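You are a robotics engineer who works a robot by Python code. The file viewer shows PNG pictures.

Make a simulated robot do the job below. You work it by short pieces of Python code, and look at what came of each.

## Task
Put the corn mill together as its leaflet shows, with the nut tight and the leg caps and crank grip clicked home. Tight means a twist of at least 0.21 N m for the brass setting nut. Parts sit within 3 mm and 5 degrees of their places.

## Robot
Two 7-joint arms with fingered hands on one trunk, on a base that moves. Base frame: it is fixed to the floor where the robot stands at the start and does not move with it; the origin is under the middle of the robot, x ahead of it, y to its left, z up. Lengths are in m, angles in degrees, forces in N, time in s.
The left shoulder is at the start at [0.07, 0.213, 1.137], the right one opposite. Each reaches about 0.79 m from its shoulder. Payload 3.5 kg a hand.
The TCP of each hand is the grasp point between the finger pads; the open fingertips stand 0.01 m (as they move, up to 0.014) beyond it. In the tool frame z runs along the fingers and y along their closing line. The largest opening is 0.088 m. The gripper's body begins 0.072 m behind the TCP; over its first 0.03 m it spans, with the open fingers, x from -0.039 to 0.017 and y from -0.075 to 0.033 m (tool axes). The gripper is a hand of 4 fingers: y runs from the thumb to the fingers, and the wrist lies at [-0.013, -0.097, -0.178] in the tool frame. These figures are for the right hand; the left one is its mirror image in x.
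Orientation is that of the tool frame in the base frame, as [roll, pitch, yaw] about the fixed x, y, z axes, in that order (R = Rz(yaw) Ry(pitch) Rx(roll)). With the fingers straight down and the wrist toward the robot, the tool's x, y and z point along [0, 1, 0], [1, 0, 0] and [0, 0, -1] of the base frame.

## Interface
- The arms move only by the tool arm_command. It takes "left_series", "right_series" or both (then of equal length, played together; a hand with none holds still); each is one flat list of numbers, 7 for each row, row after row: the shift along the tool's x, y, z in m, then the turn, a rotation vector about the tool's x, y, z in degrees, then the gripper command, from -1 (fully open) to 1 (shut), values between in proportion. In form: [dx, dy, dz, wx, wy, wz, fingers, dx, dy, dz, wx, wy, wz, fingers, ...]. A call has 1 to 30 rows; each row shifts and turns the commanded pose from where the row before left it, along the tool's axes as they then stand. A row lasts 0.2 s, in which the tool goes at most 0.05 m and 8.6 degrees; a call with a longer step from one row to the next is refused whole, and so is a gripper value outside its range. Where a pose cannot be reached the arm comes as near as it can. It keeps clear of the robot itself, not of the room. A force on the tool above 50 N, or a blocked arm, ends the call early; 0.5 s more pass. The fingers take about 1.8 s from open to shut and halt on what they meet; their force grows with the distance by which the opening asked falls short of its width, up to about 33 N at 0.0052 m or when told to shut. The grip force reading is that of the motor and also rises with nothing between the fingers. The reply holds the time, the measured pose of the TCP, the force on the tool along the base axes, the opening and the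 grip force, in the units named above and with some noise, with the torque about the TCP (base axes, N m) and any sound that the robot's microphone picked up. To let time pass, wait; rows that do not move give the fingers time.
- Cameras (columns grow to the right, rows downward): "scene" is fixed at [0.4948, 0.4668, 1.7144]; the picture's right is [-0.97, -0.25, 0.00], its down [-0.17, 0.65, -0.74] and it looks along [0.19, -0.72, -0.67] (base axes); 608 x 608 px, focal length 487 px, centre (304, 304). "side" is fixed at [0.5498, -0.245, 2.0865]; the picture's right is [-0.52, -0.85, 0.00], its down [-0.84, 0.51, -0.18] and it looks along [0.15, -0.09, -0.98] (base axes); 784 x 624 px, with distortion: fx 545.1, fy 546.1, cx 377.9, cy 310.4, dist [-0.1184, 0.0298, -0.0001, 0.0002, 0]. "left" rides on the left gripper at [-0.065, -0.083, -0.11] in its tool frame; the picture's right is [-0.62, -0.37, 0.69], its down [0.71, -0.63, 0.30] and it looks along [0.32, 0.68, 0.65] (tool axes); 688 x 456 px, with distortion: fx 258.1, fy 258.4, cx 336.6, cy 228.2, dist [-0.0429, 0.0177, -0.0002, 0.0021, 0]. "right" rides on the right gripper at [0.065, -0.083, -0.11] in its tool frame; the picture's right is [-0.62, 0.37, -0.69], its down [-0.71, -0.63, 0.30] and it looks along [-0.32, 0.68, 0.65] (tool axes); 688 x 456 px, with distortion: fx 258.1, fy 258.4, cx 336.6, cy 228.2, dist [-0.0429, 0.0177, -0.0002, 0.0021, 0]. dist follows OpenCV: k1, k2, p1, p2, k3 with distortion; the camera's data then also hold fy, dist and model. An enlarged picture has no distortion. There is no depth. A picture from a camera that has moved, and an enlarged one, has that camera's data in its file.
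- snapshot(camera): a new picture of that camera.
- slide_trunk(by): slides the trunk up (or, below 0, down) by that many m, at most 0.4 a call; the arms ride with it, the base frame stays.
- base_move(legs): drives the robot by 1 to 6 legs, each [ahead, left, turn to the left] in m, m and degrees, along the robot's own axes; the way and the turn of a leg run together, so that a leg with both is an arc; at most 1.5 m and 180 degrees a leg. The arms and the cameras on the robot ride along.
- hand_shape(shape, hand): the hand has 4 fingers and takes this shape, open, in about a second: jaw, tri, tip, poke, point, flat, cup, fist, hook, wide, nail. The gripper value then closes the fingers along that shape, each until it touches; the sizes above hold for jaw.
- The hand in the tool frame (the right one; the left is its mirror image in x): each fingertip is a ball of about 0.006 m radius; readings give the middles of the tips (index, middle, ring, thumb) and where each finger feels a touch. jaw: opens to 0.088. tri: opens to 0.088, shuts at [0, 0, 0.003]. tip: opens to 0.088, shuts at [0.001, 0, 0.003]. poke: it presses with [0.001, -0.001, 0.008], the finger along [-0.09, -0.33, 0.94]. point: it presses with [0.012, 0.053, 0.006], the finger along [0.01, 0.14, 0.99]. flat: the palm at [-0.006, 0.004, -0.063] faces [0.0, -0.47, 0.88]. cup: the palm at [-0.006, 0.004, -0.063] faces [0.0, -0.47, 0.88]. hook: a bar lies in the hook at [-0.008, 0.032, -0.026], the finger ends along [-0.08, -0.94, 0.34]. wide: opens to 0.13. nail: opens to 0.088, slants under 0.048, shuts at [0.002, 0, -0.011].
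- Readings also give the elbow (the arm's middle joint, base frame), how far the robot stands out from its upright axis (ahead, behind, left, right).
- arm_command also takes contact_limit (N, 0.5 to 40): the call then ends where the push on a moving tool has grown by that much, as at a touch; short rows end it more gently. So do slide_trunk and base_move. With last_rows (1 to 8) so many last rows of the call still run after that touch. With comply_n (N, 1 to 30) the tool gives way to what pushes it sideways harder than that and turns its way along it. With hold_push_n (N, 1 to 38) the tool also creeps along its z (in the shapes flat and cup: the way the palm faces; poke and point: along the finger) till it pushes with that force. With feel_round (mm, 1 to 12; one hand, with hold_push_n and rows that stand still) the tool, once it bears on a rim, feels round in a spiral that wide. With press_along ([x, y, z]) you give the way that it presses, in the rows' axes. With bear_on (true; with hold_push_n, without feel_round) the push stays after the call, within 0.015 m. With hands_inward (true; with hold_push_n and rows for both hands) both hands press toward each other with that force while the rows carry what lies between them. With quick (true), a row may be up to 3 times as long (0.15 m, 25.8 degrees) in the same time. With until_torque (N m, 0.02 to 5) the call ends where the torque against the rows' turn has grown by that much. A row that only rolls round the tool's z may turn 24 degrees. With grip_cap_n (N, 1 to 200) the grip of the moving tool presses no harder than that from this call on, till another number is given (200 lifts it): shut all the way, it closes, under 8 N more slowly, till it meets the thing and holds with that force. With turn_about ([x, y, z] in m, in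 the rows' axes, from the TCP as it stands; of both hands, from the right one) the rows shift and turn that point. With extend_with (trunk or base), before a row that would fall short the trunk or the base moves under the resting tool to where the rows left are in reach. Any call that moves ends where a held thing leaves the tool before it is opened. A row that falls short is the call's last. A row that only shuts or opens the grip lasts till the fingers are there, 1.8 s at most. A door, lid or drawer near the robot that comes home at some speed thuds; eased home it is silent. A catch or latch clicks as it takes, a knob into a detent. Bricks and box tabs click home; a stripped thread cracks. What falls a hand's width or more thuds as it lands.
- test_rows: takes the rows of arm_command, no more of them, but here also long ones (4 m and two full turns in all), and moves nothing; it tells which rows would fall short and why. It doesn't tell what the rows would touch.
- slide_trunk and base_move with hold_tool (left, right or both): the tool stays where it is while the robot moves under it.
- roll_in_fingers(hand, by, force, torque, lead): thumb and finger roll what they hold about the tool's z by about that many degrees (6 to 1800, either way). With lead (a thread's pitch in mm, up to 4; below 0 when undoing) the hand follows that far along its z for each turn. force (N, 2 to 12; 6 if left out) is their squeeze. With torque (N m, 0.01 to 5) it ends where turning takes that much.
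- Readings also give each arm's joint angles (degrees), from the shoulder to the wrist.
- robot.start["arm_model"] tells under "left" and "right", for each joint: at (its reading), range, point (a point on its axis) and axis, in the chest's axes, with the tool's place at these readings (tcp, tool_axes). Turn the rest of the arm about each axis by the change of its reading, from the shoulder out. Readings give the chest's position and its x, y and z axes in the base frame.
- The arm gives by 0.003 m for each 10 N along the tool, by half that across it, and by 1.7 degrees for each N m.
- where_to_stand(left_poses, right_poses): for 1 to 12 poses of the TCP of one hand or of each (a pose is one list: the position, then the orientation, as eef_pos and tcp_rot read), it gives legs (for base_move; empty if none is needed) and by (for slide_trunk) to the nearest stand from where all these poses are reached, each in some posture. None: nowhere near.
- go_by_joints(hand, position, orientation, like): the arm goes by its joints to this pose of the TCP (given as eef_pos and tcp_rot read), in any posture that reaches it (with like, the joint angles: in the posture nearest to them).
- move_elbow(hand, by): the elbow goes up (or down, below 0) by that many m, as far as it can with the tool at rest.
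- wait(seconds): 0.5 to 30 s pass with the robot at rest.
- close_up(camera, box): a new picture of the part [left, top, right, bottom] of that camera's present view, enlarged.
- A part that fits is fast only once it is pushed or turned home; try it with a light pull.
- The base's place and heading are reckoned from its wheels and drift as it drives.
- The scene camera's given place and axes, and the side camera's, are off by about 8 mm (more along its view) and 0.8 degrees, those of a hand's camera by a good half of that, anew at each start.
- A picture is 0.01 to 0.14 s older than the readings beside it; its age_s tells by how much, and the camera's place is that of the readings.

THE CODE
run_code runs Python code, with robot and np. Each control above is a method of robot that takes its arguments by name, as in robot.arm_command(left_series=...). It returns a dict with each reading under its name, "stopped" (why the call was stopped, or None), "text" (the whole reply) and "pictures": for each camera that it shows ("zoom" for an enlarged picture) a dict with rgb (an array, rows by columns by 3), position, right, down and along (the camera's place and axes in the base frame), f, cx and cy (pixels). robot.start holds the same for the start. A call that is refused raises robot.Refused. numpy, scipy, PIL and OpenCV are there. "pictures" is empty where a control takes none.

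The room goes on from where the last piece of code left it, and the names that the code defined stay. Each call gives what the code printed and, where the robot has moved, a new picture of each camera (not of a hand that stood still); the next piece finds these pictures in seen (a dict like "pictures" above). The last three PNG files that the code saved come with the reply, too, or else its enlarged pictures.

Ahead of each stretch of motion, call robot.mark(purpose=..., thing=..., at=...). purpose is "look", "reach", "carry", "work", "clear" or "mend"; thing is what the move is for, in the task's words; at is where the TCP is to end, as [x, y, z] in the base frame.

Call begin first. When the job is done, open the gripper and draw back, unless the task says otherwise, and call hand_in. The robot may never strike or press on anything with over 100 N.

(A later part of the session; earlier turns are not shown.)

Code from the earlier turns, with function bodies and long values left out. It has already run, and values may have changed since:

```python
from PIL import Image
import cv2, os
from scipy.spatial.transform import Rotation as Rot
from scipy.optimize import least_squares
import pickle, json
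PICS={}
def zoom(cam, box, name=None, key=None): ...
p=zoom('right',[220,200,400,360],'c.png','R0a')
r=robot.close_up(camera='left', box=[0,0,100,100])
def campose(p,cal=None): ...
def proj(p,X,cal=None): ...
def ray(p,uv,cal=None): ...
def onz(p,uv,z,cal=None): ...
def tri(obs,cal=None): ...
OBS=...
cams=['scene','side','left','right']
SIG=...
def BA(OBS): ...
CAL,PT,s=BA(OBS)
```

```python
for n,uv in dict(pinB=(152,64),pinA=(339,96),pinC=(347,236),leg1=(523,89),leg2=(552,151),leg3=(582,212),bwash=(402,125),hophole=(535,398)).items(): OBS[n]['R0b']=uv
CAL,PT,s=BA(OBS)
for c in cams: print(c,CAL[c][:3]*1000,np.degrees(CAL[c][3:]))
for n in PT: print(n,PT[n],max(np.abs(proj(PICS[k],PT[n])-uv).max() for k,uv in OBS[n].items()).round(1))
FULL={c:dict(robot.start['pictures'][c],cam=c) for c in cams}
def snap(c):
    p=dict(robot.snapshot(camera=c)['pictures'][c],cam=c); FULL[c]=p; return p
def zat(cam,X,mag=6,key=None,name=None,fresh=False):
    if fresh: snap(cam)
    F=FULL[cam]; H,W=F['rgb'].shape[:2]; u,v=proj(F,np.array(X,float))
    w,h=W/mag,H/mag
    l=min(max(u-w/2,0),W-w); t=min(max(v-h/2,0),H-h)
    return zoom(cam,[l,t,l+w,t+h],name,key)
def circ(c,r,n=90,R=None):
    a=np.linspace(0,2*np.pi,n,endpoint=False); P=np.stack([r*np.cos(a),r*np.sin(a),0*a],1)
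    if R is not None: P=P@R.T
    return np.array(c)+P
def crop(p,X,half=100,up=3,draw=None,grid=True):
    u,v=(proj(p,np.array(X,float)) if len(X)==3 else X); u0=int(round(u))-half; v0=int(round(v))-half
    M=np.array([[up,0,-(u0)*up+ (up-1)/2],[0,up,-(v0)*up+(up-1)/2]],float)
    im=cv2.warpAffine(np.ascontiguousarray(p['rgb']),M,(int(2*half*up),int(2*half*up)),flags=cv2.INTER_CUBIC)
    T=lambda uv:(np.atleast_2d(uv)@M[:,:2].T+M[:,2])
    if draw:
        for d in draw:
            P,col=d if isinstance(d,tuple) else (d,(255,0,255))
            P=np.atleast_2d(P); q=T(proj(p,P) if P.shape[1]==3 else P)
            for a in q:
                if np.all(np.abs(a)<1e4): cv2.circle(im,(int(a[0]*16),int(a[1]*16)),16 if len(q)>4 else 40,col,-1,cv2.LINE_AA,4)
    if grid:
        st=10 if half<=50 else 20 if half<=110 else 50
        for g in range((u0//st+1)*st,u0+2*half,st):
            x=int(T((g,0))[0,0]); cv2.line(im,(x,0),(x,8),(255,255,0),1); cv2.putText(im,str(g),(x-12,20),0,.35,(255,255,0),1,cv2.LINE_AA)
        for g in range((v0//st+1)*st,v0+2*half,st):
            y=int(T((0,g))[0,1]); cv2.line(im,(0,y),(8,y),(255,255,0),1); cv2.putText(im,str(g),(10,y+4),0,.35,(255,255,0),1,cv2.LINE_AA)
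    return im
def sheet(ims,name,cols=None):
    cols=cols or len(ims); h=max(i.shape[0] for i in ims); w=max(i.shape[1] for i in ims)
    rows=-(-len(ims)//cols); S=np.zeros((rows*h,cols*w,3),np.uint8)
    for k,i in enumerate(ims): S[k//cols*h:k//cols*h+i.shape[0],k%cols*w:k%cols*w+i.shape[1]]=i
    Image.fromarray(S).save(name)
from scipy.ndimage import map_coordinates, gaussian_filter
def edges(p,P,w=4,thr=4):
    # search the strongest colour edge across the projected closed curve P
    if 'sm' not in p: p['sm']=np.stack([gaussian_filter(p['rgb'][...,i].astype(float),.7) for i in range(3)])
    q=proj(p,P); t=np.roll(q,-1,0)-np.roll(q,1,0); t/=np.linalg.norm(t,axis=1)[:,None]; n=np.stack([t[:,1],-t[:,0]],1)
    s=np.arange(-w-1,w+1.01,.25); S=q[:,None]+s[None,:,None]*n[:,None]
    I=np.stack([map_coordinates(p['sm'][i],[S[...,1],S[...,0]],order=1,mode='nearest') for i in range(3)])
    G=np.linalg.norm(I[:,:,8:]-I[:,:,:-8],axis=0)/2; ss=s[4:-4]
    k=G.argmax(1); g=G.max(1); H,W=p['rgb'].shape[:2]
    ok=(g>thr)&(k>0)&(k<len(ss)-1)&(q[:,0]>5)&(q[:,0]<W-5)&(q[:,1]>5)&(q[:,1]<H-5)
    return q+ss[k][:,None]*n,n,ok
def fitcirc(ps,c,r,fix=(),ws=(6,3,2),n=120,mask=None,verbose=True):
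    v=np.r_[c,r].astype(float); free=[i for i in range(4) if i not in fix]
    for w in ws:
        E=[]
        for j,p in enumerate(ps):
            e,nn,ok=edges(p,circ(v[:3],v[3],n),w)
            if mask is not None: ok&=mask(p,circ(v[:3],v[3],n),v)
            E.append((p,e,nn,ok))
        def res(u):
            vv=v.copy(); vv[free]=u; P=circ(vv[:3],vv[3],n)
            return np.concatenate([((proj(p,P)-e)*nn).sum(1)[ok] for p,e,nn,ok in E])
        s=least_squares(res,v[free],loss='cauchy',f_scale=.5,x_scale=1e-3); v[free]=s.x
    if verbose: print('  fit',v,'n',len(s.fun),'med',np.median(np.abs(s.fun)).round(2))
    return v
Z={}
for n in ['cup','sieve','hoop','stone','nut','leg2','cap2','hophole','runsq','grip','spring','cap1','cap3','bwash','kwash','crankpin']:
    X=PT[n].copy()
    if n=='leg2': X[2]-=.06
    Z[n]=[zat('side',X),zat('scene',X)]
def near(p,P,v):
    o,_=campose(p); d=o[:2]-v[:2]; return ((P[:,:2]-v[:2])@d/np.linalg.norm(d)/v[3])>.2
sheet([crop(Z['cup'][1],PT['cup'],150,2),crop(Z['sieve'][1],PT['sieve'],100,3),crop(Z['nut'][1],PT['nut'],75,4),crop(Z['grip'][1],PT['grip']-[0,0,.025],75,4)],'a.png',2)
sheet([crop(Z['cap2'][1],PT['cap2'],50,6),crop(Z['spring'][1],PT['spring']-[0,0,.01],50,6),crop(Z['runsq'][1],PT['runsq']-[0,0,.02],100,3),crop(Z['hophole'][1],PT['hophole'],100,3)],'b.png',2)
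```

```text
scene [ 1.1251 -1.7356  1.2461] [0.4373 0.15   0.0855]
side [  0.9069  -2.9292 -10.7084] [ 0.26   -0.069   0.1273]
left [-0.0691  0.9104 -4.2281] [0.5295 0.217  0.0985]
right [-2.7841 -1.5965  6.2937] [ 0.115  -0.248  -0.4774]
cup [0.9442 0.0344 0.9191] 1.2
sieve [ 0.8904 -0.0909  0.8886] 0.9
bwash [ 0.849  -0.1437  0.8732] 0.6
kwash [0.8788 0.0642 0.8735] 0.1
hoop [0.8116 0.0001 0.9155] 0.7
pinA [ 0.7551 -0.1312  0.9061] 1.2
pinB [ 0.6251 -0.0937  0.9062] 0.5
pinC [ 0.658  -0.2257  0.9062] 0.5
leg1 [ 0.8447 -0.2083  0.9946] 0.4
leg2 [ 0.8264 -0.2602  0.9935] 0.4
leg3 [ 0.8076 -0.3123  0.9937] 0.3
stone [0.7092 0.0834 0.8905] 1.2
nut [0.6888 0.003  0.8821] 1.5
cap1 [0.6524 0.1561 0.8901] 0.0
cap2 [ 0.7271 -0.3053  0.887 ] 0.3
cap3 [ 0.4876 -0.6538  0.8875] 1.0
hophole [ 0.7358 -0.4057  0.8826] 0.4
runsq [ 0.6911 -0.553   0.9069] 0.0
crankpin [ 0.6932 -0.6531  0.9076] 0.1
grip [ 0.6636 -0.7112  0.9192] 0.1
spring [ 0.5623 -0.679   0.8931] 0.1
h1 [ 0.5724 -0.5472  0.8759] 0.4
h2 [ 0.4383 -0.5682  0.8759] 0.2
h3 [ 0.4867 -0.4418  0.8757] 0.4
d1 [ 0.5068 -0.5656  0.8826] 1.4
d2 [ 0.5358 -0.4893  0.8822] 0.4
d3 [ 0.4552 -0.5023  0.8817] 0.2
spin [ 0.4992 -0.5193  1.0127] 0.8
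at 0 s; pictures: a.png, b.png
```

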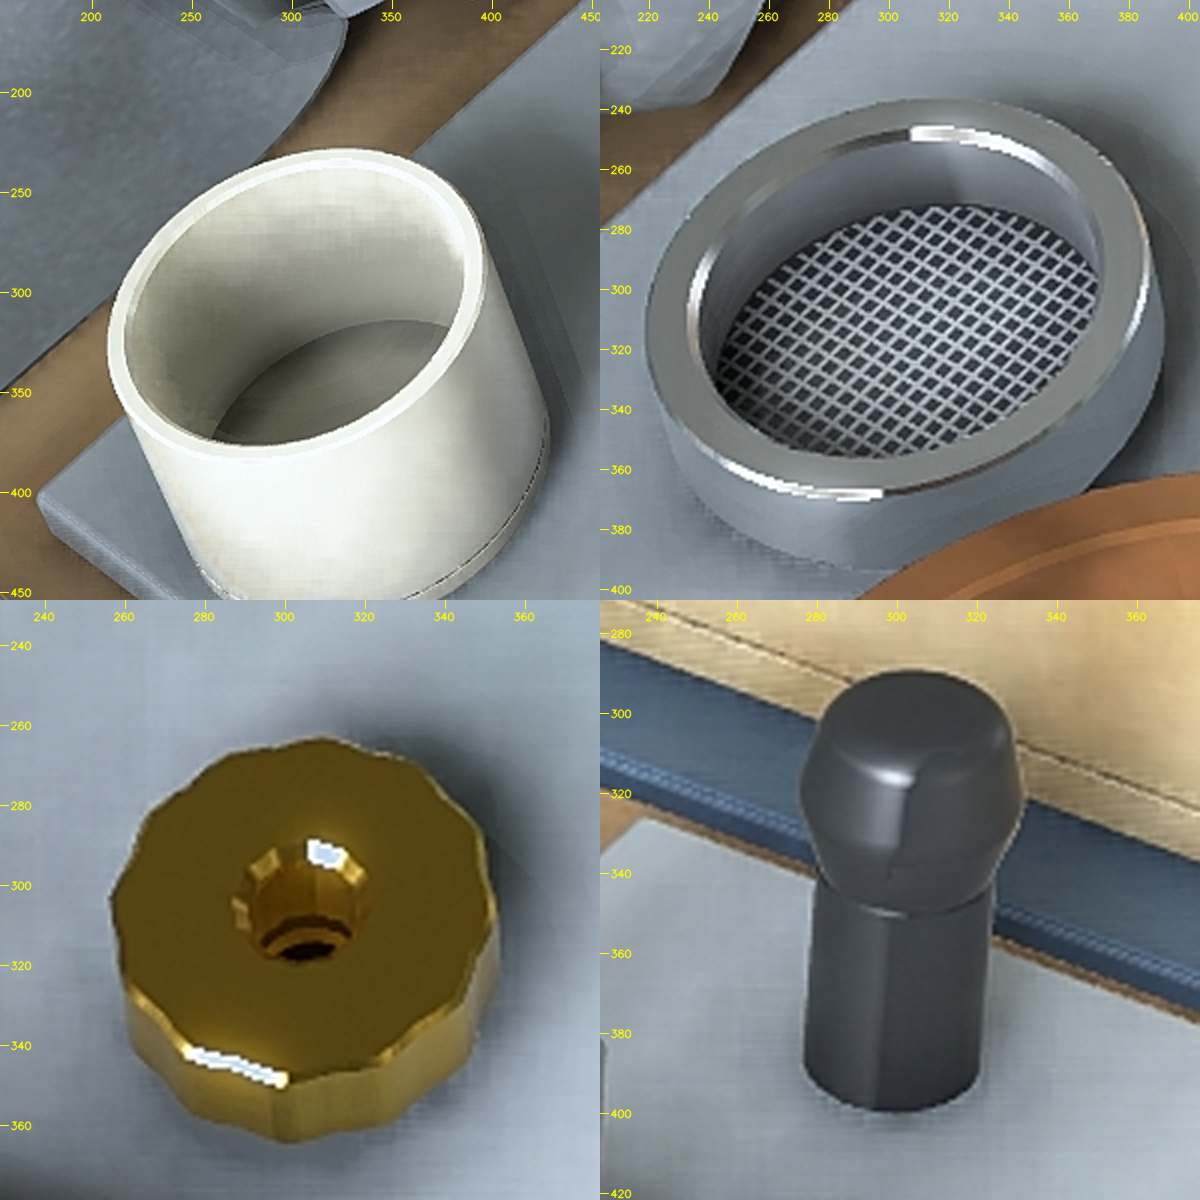

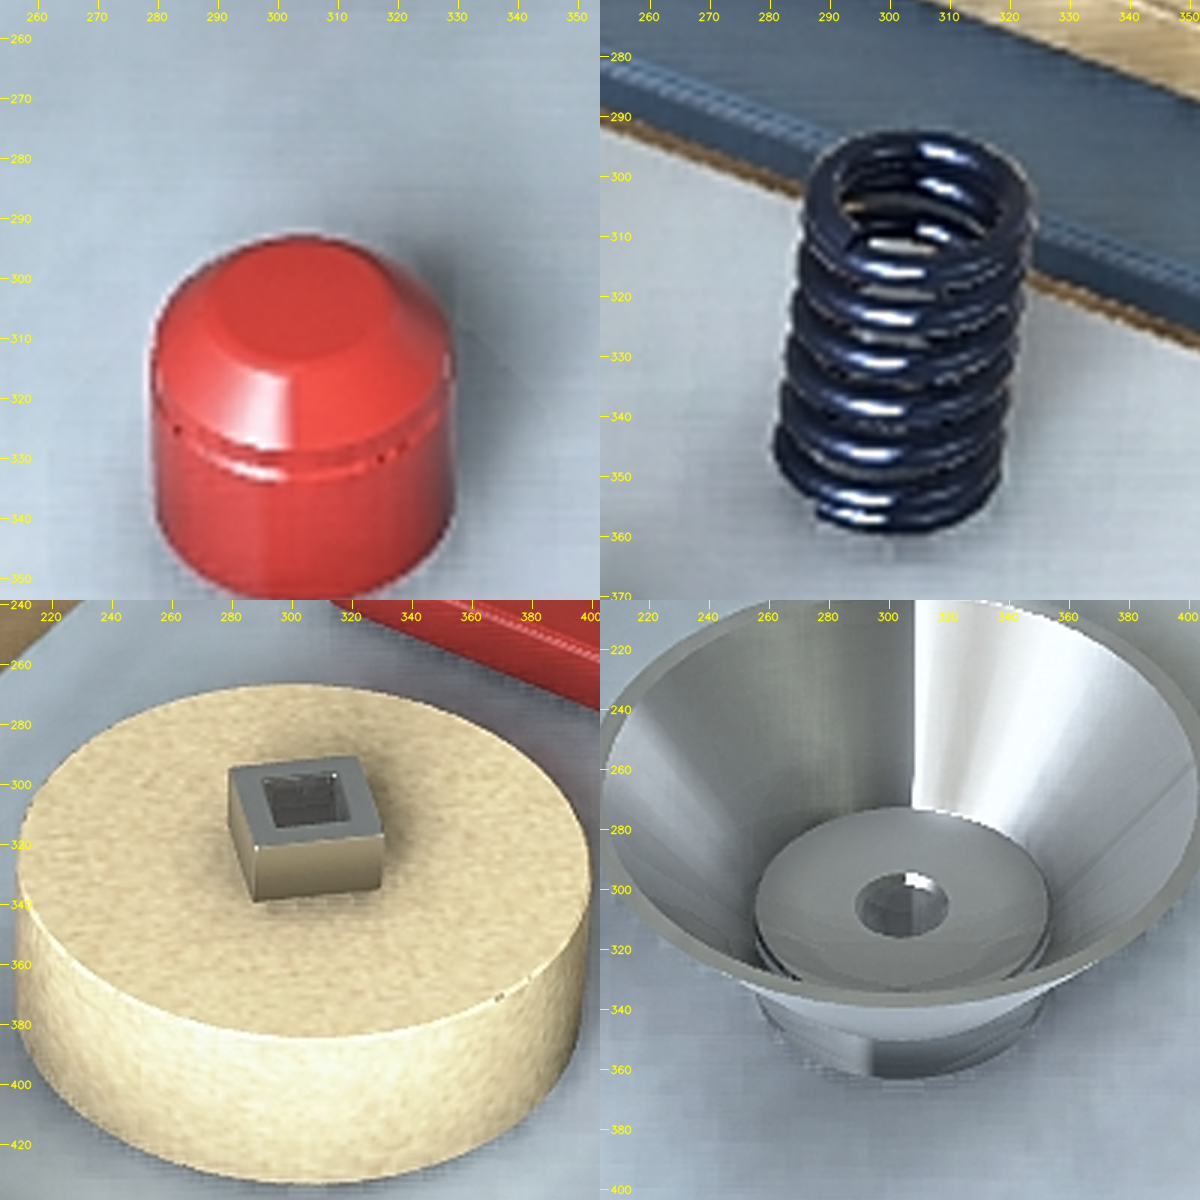

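```python
BC=(PT['pinA']+PT['pinB']+PT['pinC'])/3; DC=(PT['h1']+PT['h2']+PT['h3'])/3
print(BC,DC,[np.linalg.norm((PT[k]-BC)[:2]) for k in ['pinA','pinB','pinC']],[np.linalg.norm((PT[k]-DC)[:2]) for k in ['h1','h2','h3']])
ang=lambda v:np.degrees(np.arctan2(v[1],v[0]))
print([ang(PT[k]-BC) for k in ['pinA','pinB','pinC']],[ang(PT[k]-DC) for k in ['h1','h2','h3']],[ang(PT[k]-DC) for k in ['d1','d2','d3']])
Z['base']=[zat('side',BC,5),zat('scene',BC,4),PICS['L0a'],PICS['R0b']]
Z['deck']=[zat('side',DC,5),zat('scene',DC,5),PICS['R0a']]
F={}
def ff(name,key,c,r,**k):
    print(name,end=''); F[name]=(key,fitcirc(Z[key],c,r,**k)); return F[name][1]
ff('cupO','cup',PT['cup'],.031); ff('cupI','cup',PT['cup'],.027,ws=(3,2))
ff('sieveO','sieve',PT['sieve'],.03,ws=(4,2)); ff('sieveI','sieve',PT['sieve'],.023,ws=(4,2))
ff('hoopO','hoop',PT['hoop'],.062); ff('hoopI','hoop',PT['hoop'],.055)
ff('stone','stone',PT['stone'],.043); ff('stoneH','stone',PT['stone'],.0055,ws=(3,2))
ff('runner','runsq',PT['runsq']-[0,0,.012],.043,ws=(10,6,3,2))
ff('hopper','hophole',PT['hophole']+[0,0,.022],.042,ws=(15,8,4,2))
ff('nut','nut',PT['nut'],.015); ff('bwash','bwash',PT['bwash'],.012);ff('bwashI','bwash',PT['bwash'],.0055,ws=(3,2)); ff('kwash','kwash',PT['kwash'],.012)
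ff('base','base',BC-[0,0,.02],.1,ws=(12,6,3));ff('ringO','base',BC-[0,0,.014],.036,ws=(8,4,2));ff('ringI','base',BC-[0,0,.014],.031,ws=(4,2))
ff('deck','deck',DC,.097,ws=(12,6,3));ff('boss','deck',DC+[0,0,.006],.053,ws=(8,4,2))
def show(key,j,half,up,X=None):
    cs=[v for k,v in F.values() if k==key]
    return crop(Z[key][j],cs[0][:3] if X is None else X,half,up,[circ(v[:3],v[3],60) for v in cs])
sheet([show('cup',1,200,1),show('sieve',1,100,2),show('hoop',1,200,1),show('stone',1,200,1),show('runsq',1,200,1),show('hophole',1,200,1),show('nut',1,66,3),show('bwash',1,50,4),show('base',0,200,1)],'a.png',3)
sheet([show('base',1,300,1),show('deck',1,300,1),show('base',2,300,1),show('base',3,300,1)],'b.png',2)
```

```text
[ 0.6794 -0.1502  0.9062] [ 0.4991 -0.5191  0.8758] [np.float64(0.07807894308710617), np.float64(0.0783628905203879), np.float64(0.07844445318217885)] [np.float64(0.07842526987970781), np.float64(0.07821722734658591), np.float64(0.07828515957436853)]
[np.float64(14.077555275513276), np.float64(133.88872305365624), np.float64(-105.83742230360838)] [np.float64(-21.00926756727461), np.float64(-141.03992549364577), np.float64(99.1072878616889)] [np.float64(-80.68910628202586), np.float64(39.06073838376135), np.float64(159.07486257732063)]
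cupO  fit [0.9446 0.035  0.9191 0.0289] n 218 med 0.28
cupI  fit [0.9444 0.0334 0.9195 0.0274] n 177 med 0.43
sieveO  fit [ 0.8904 -0.0906  0.8904  0.0291] n 208 med 0.24
sieveI  fit [ 0.8904 -0.0905  0.8902  0.0229] n 221 med 0.28
hoopO  fit [ 0.8117 -0.0007  0.9191  0.0606] n 218 med 0.31
hoopI  fit [ 0.8117 -0.      0.9186  0.0537] n 226 med 0.64
stone  fit [0.709  0.0829 0.8904 0.0425] n 213 med 0.28
stoneH  fit [0.709  0.0836 0.8904 0.0059] n 237 med 0.53
runner  fit [ 0.6906 -0.5518  0.8964  0.0425] n 213 med 0.24
hopper  fit [ 0.7355 -0.4049  0.9046  0.0411] n 216 med 0.23
nut  fit [0.6885 0.003  0.8816 0.0148] n 213 med 0.62
bwash  fit [ 0.8491 -0.1434  0.8731  0.013 ] n 212 med 0.25
bwashI  fit [ 0.8491 -0.1434  0.8726  0.0056] n 220 med 0.23
kwash  fit [0.8791 0.0643 0.8732 0.012 ] n 177 med 0.15
base  fit [ 0.6792 -0.1503  0.8828  0.1001] n 383 med 0.55
ringO  fit [ 0.6796 -0.1496  0.8914  0.0359] n 402 med 0.28
ringI  fit [ 0.6794 -0.1494  0.8912  0.0302] n 434 med 0.5
deck  fit [ 0.4993 -0.5192  0.8758  0.0964] n 316 med 0.27
boss  fit [ 0.4992 -0.5192  0.8816  0.0511] n 309 med 0.42
at 0 s; pictures: a.png, b.png
```

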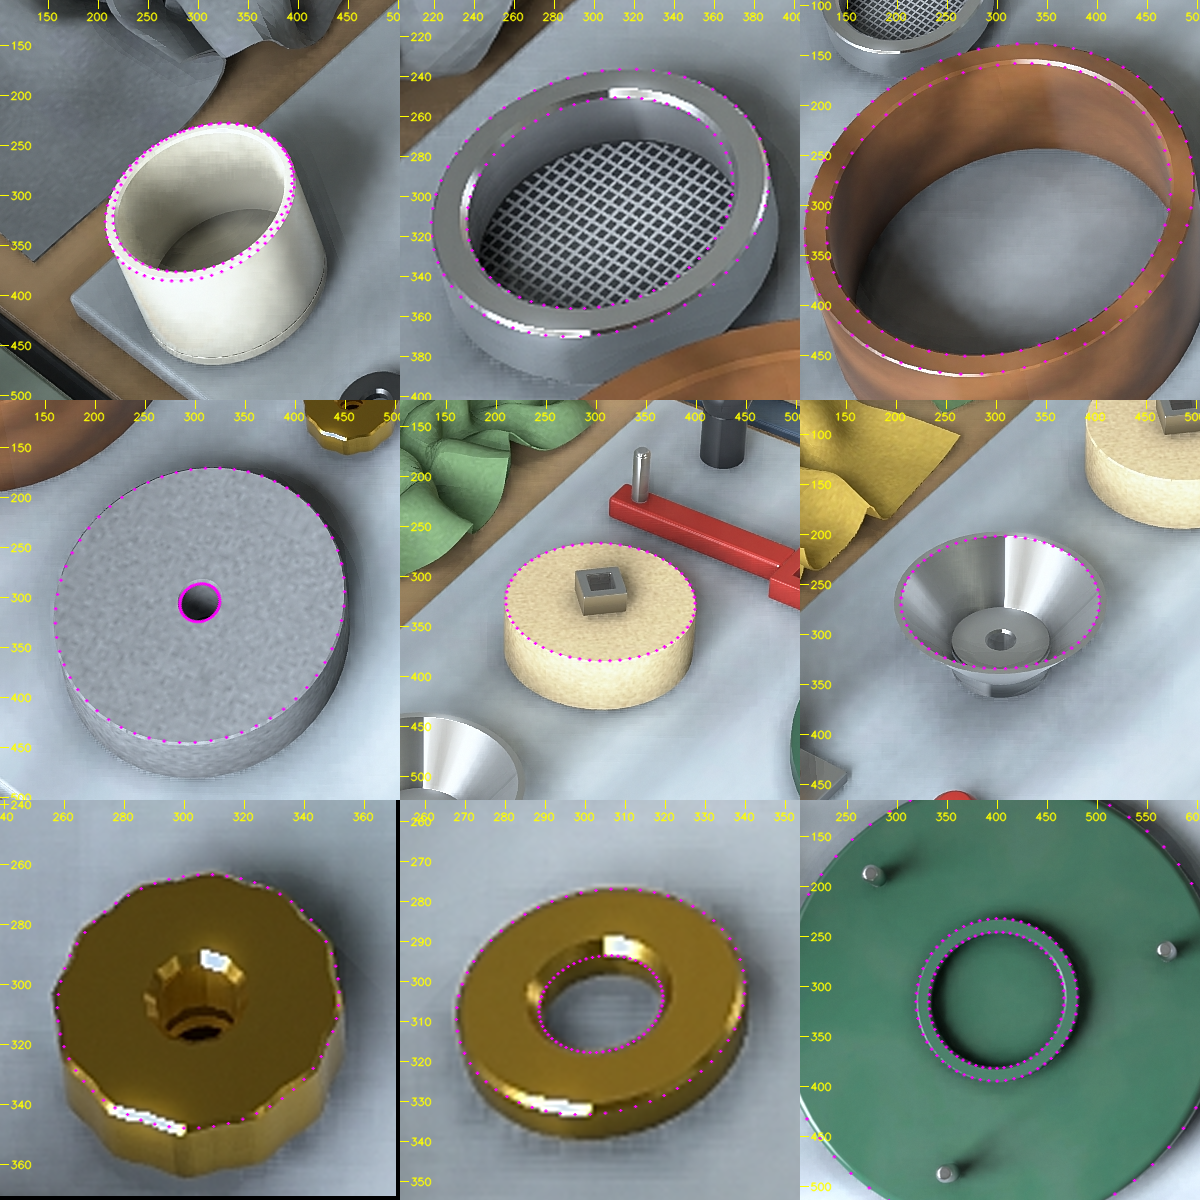

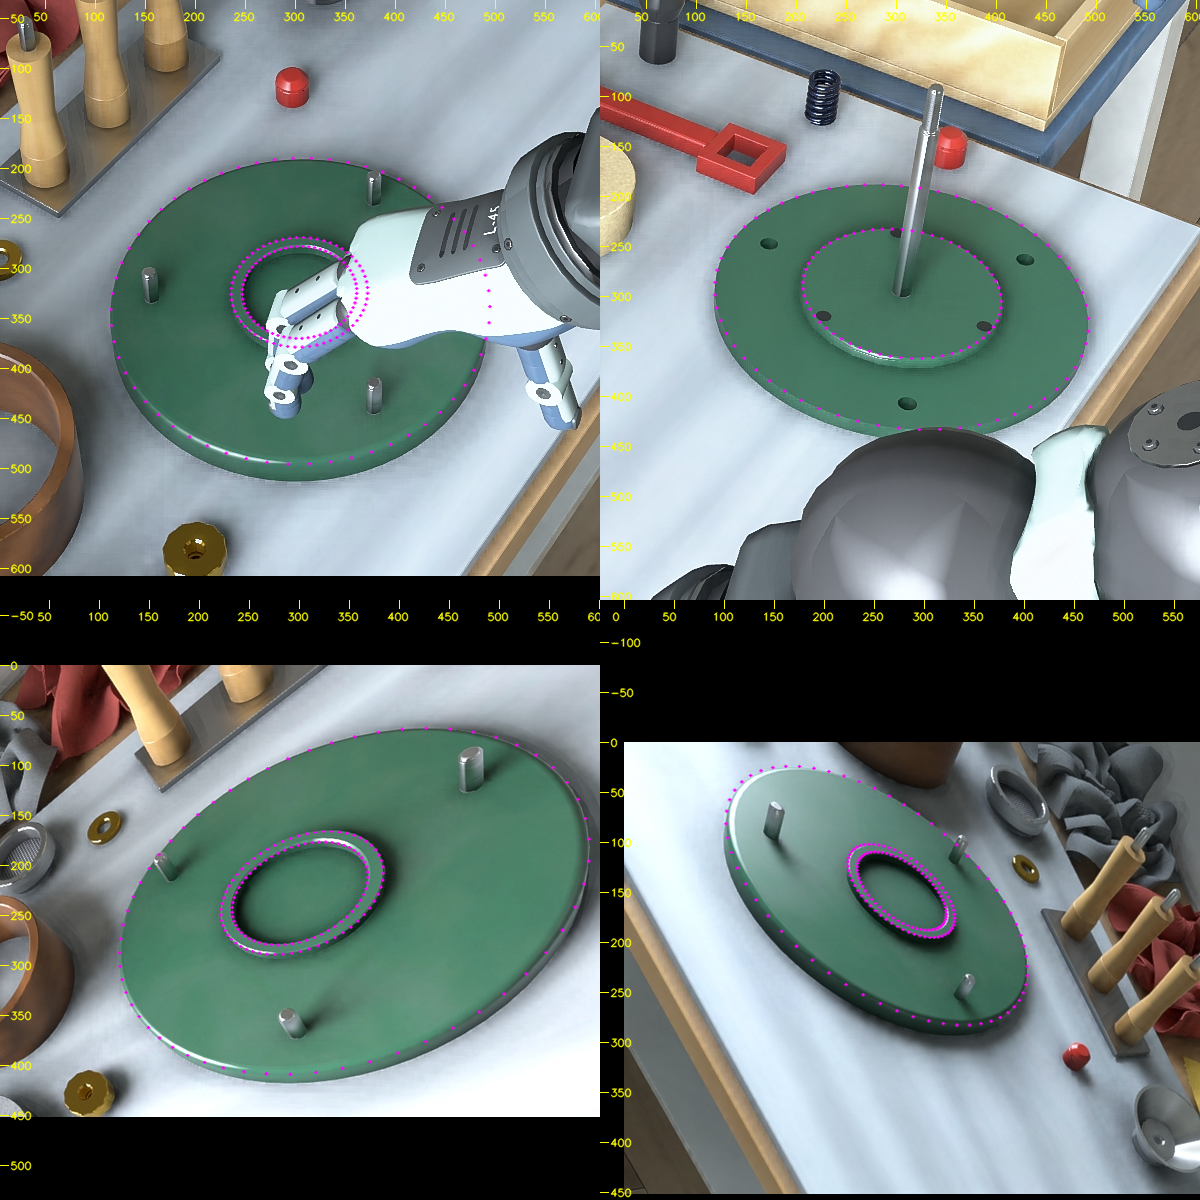

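```python
def prof(p,xy,z0,z1,half,ppm=5000):
    # picture rectified to the upright plane through xy that faces the camera
    o,_=campose(p); d=np.r_[np.array(xy[:2])-o[:2],0]; d/=np.linalg.norm(d); s=np.array([d[1],-d[0],0])
    us=np.arange(-half,half,1/ppm); zs=np.arange(z1,z0,-1/ppm)
    U,ZZ=np.meshgrid(us,zs); P=np.r_[xy[:2],0]+U[...,None]*s+ZZ[...,None]*np.array([0,0,1.])
    q=proj(p,P.reshape(-1,3)).reshape(*U.shape,2).astype(np.float32)
    im=cv2.remap(np.ascontiguousarray(p['rgb']),q[...,0],q[...,1],cv2.INTER_CUBIC)
    for z in np.arange(np.ceil(z0*200)/200,z1,.005):
        y=int(round((z1-z)*ppm)); big=abs(z*100-round(z*100))<1e-6
        cv2.line(im,(0,y),(14 if big else 7,y),(255,255,0),1)
        if big: cv2.putText(im,'%d'%round(z*1000),(16,y+4),0,.38,(255,255,0),1,cv2.LINE_AA)
        for u in np.arange(-np.floor(half*200)/200,half,.005):
            cv2.circle(im,(int(round((u+half)*ppm)),y),1,(255,0,255) if abs(u)>1e-6 else (0,255,255),-1)
    return im
Z['spin']=[zat('scene',DC+[0,0,.07]),zat('right',DC+[0,0,.07],3.5)]
Z['legR']=[zat('right',PT['leg3']-[0,0,.06],6)]
Z['pinB']=[zat('scene',PT['pinB']),zat('right',PT['pinB']),zat('left',PT['pinB'])]
sheet([prof(Z['leg2'][1],PT['leg2'],.855,1.02,.025,6000),prof(Z['legR'][0],PT['leg3'],.855,1.02,.025,6000),prof(Z['spin'][0],DC,.855,1.02,.025,6000),prof(Z['spin'][1],DC,.855,1.02,.025,6000)],'a.png')
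sheet([prof(Z['pinB'][1],PT['pinB'],.86,.93,.02,8000),prof(Z['cap2'][1],PT['cap2'],.86,.93,.02,8000),prof(Z['grip'][1],PT['grip'],.86,.93,.02,8000),prof(Z['spring'][1],PT['spring'],.86,.93,.02,8000),
 prof(Z['crankpin'][1],PT['crankpin'],.85,.92,.02,8000),prof(Z['nut'][1],PT['nut'],.85,.92,.02,8000),prof(Z['kwash'][1],PT['kwash'],.85,.92,.02,8000),prof(Z['runsq'][1],PT['runsq'],.85,.92,.02,8000)],'b.png',4)
Z['sieveR']=[zat('right',PT['sieve'],6),zat('right',PT['hophole'],6),zat('left',PT['sieve'],6)]
sheet([prof(Z['sieveR'][0],PT['sieve'],.845,.925,.05,6000),prof(Z['sieveR'][1],PT['hophole'],.845,.925,.05,6000),prof(Z['sieveR'][2],PT['sieve'],.845,.925,.05,6000),prof(Z['hophole'][1],PT['hophole'],.845,.925,.05,6000)],'c.png',2)
```

```text
at 0 s; pictures: a.png, b.png, c.png
```

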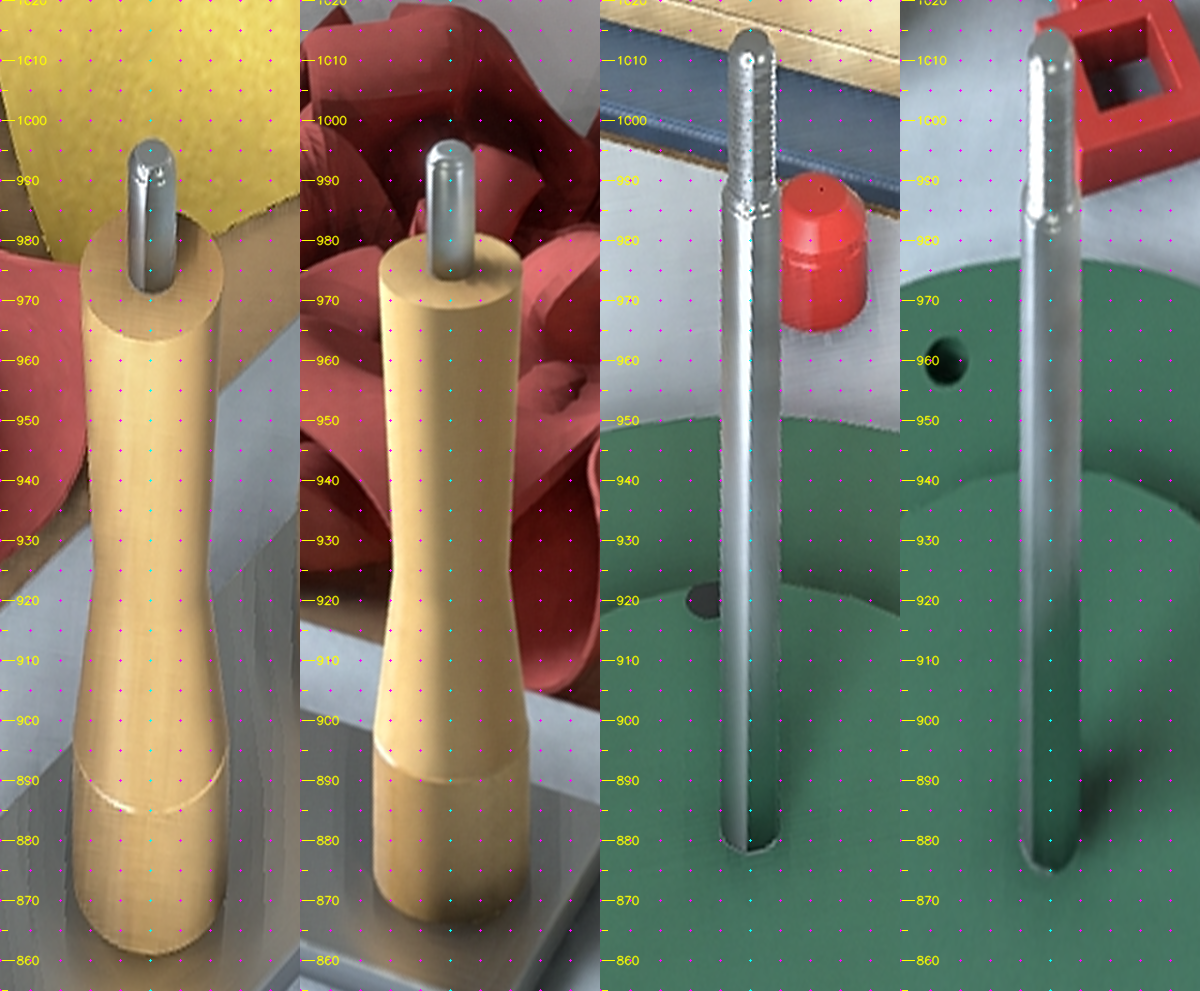

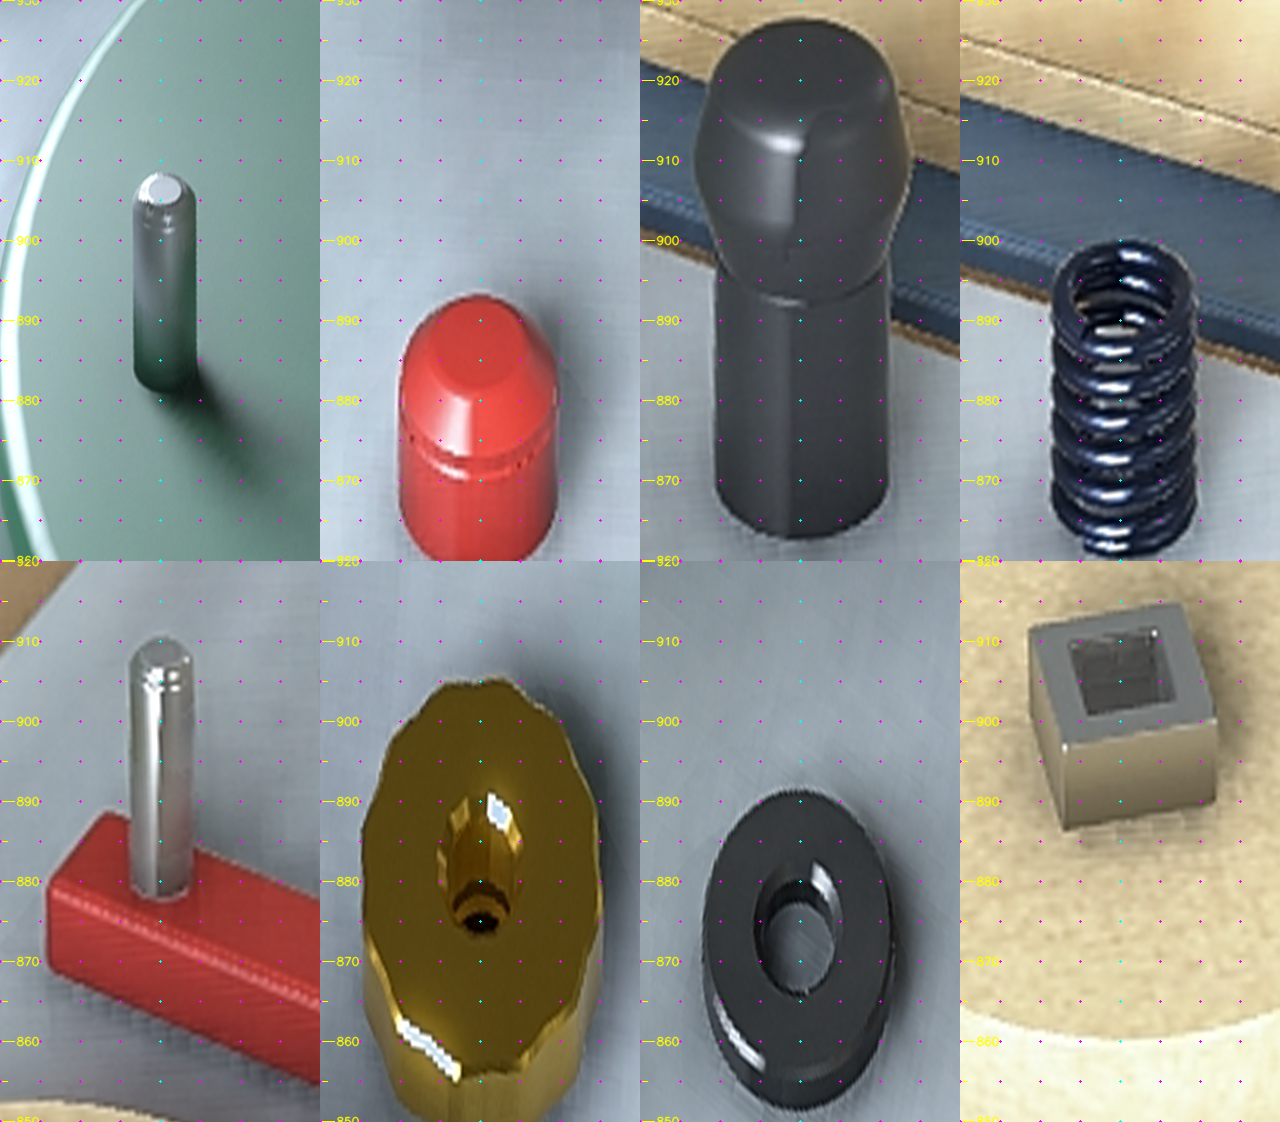

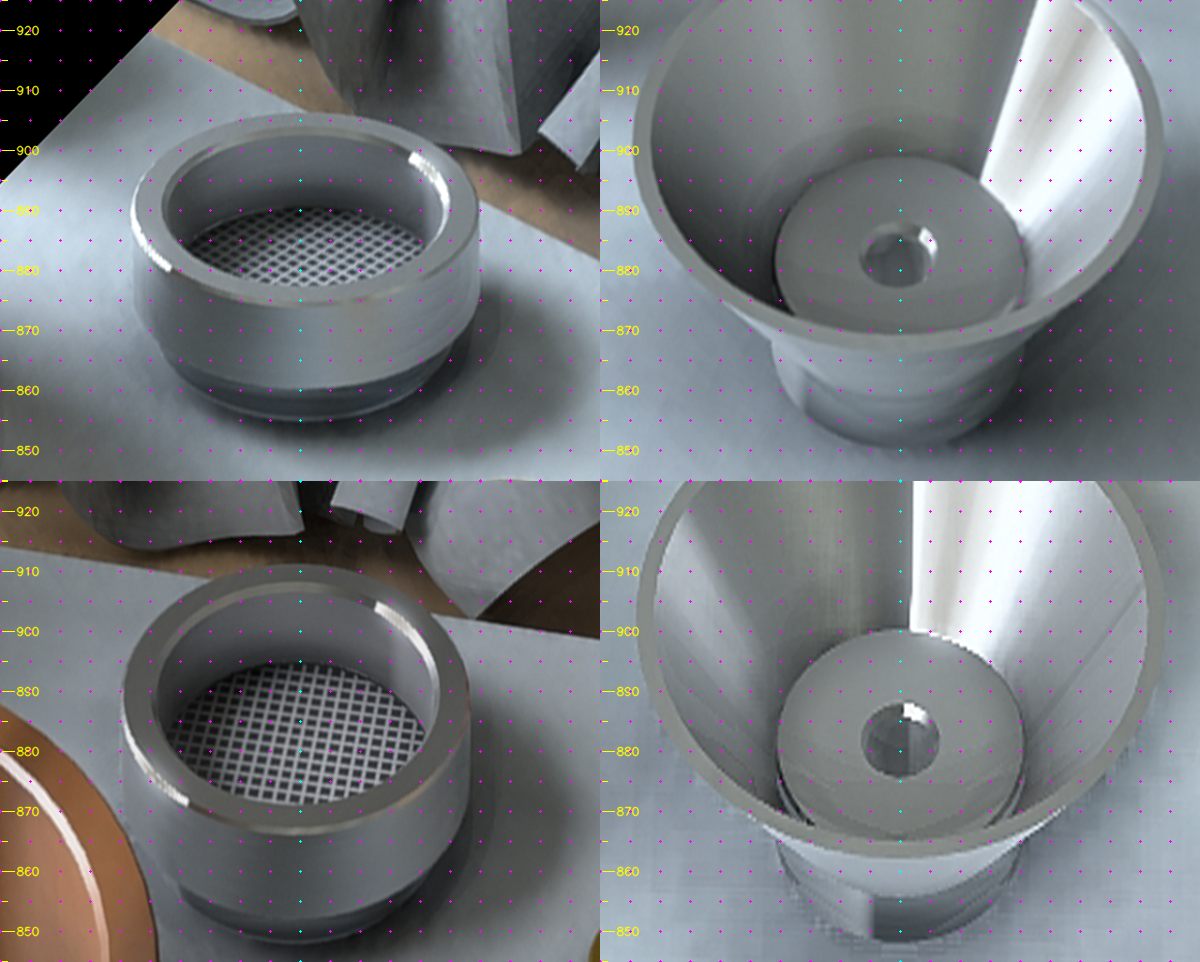

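```python
Z0=.869
c1=onz(PICS['S2'],(116,597),Z0); c2=onz(PICS['S1'],(86,97),Z0); c3=onz(PICS['S4'],(577,29),Z0)
print(c1,c2,c3,ang(c2-c1),ang(c2-c3)-90)
p=Z['crank']=[zat('side',[.64,-.63,.88]),zat('scene',[.64,-.63,.88])]
sheet([crop(p[0],[.645,-.635,.88],170,3),],'a.png')
sheet([crop(Z['runsq'][0],PT['runsq'],50,8),crop(Z['hophole'][0],PT['hophole'],110,4)],'b.png')
zoom('side',[475,85,605,189],None,'LF');zoom('scene',[235,95,335,195],None,'LF2')
sheet([crop(PICS['LF'],(350,320),130,4),crop(PICS['LF2'],(350,310),130,4)],'c.png')
```

```text
[0.6381 0.1786 0.869 ] [0.9942 0.0515 0.869 ] [ 0.7034 -0.7587  0.869 ] -19.637768254369732 -19.740405664115713
at 0 s; pictures: a.png, b.png
```

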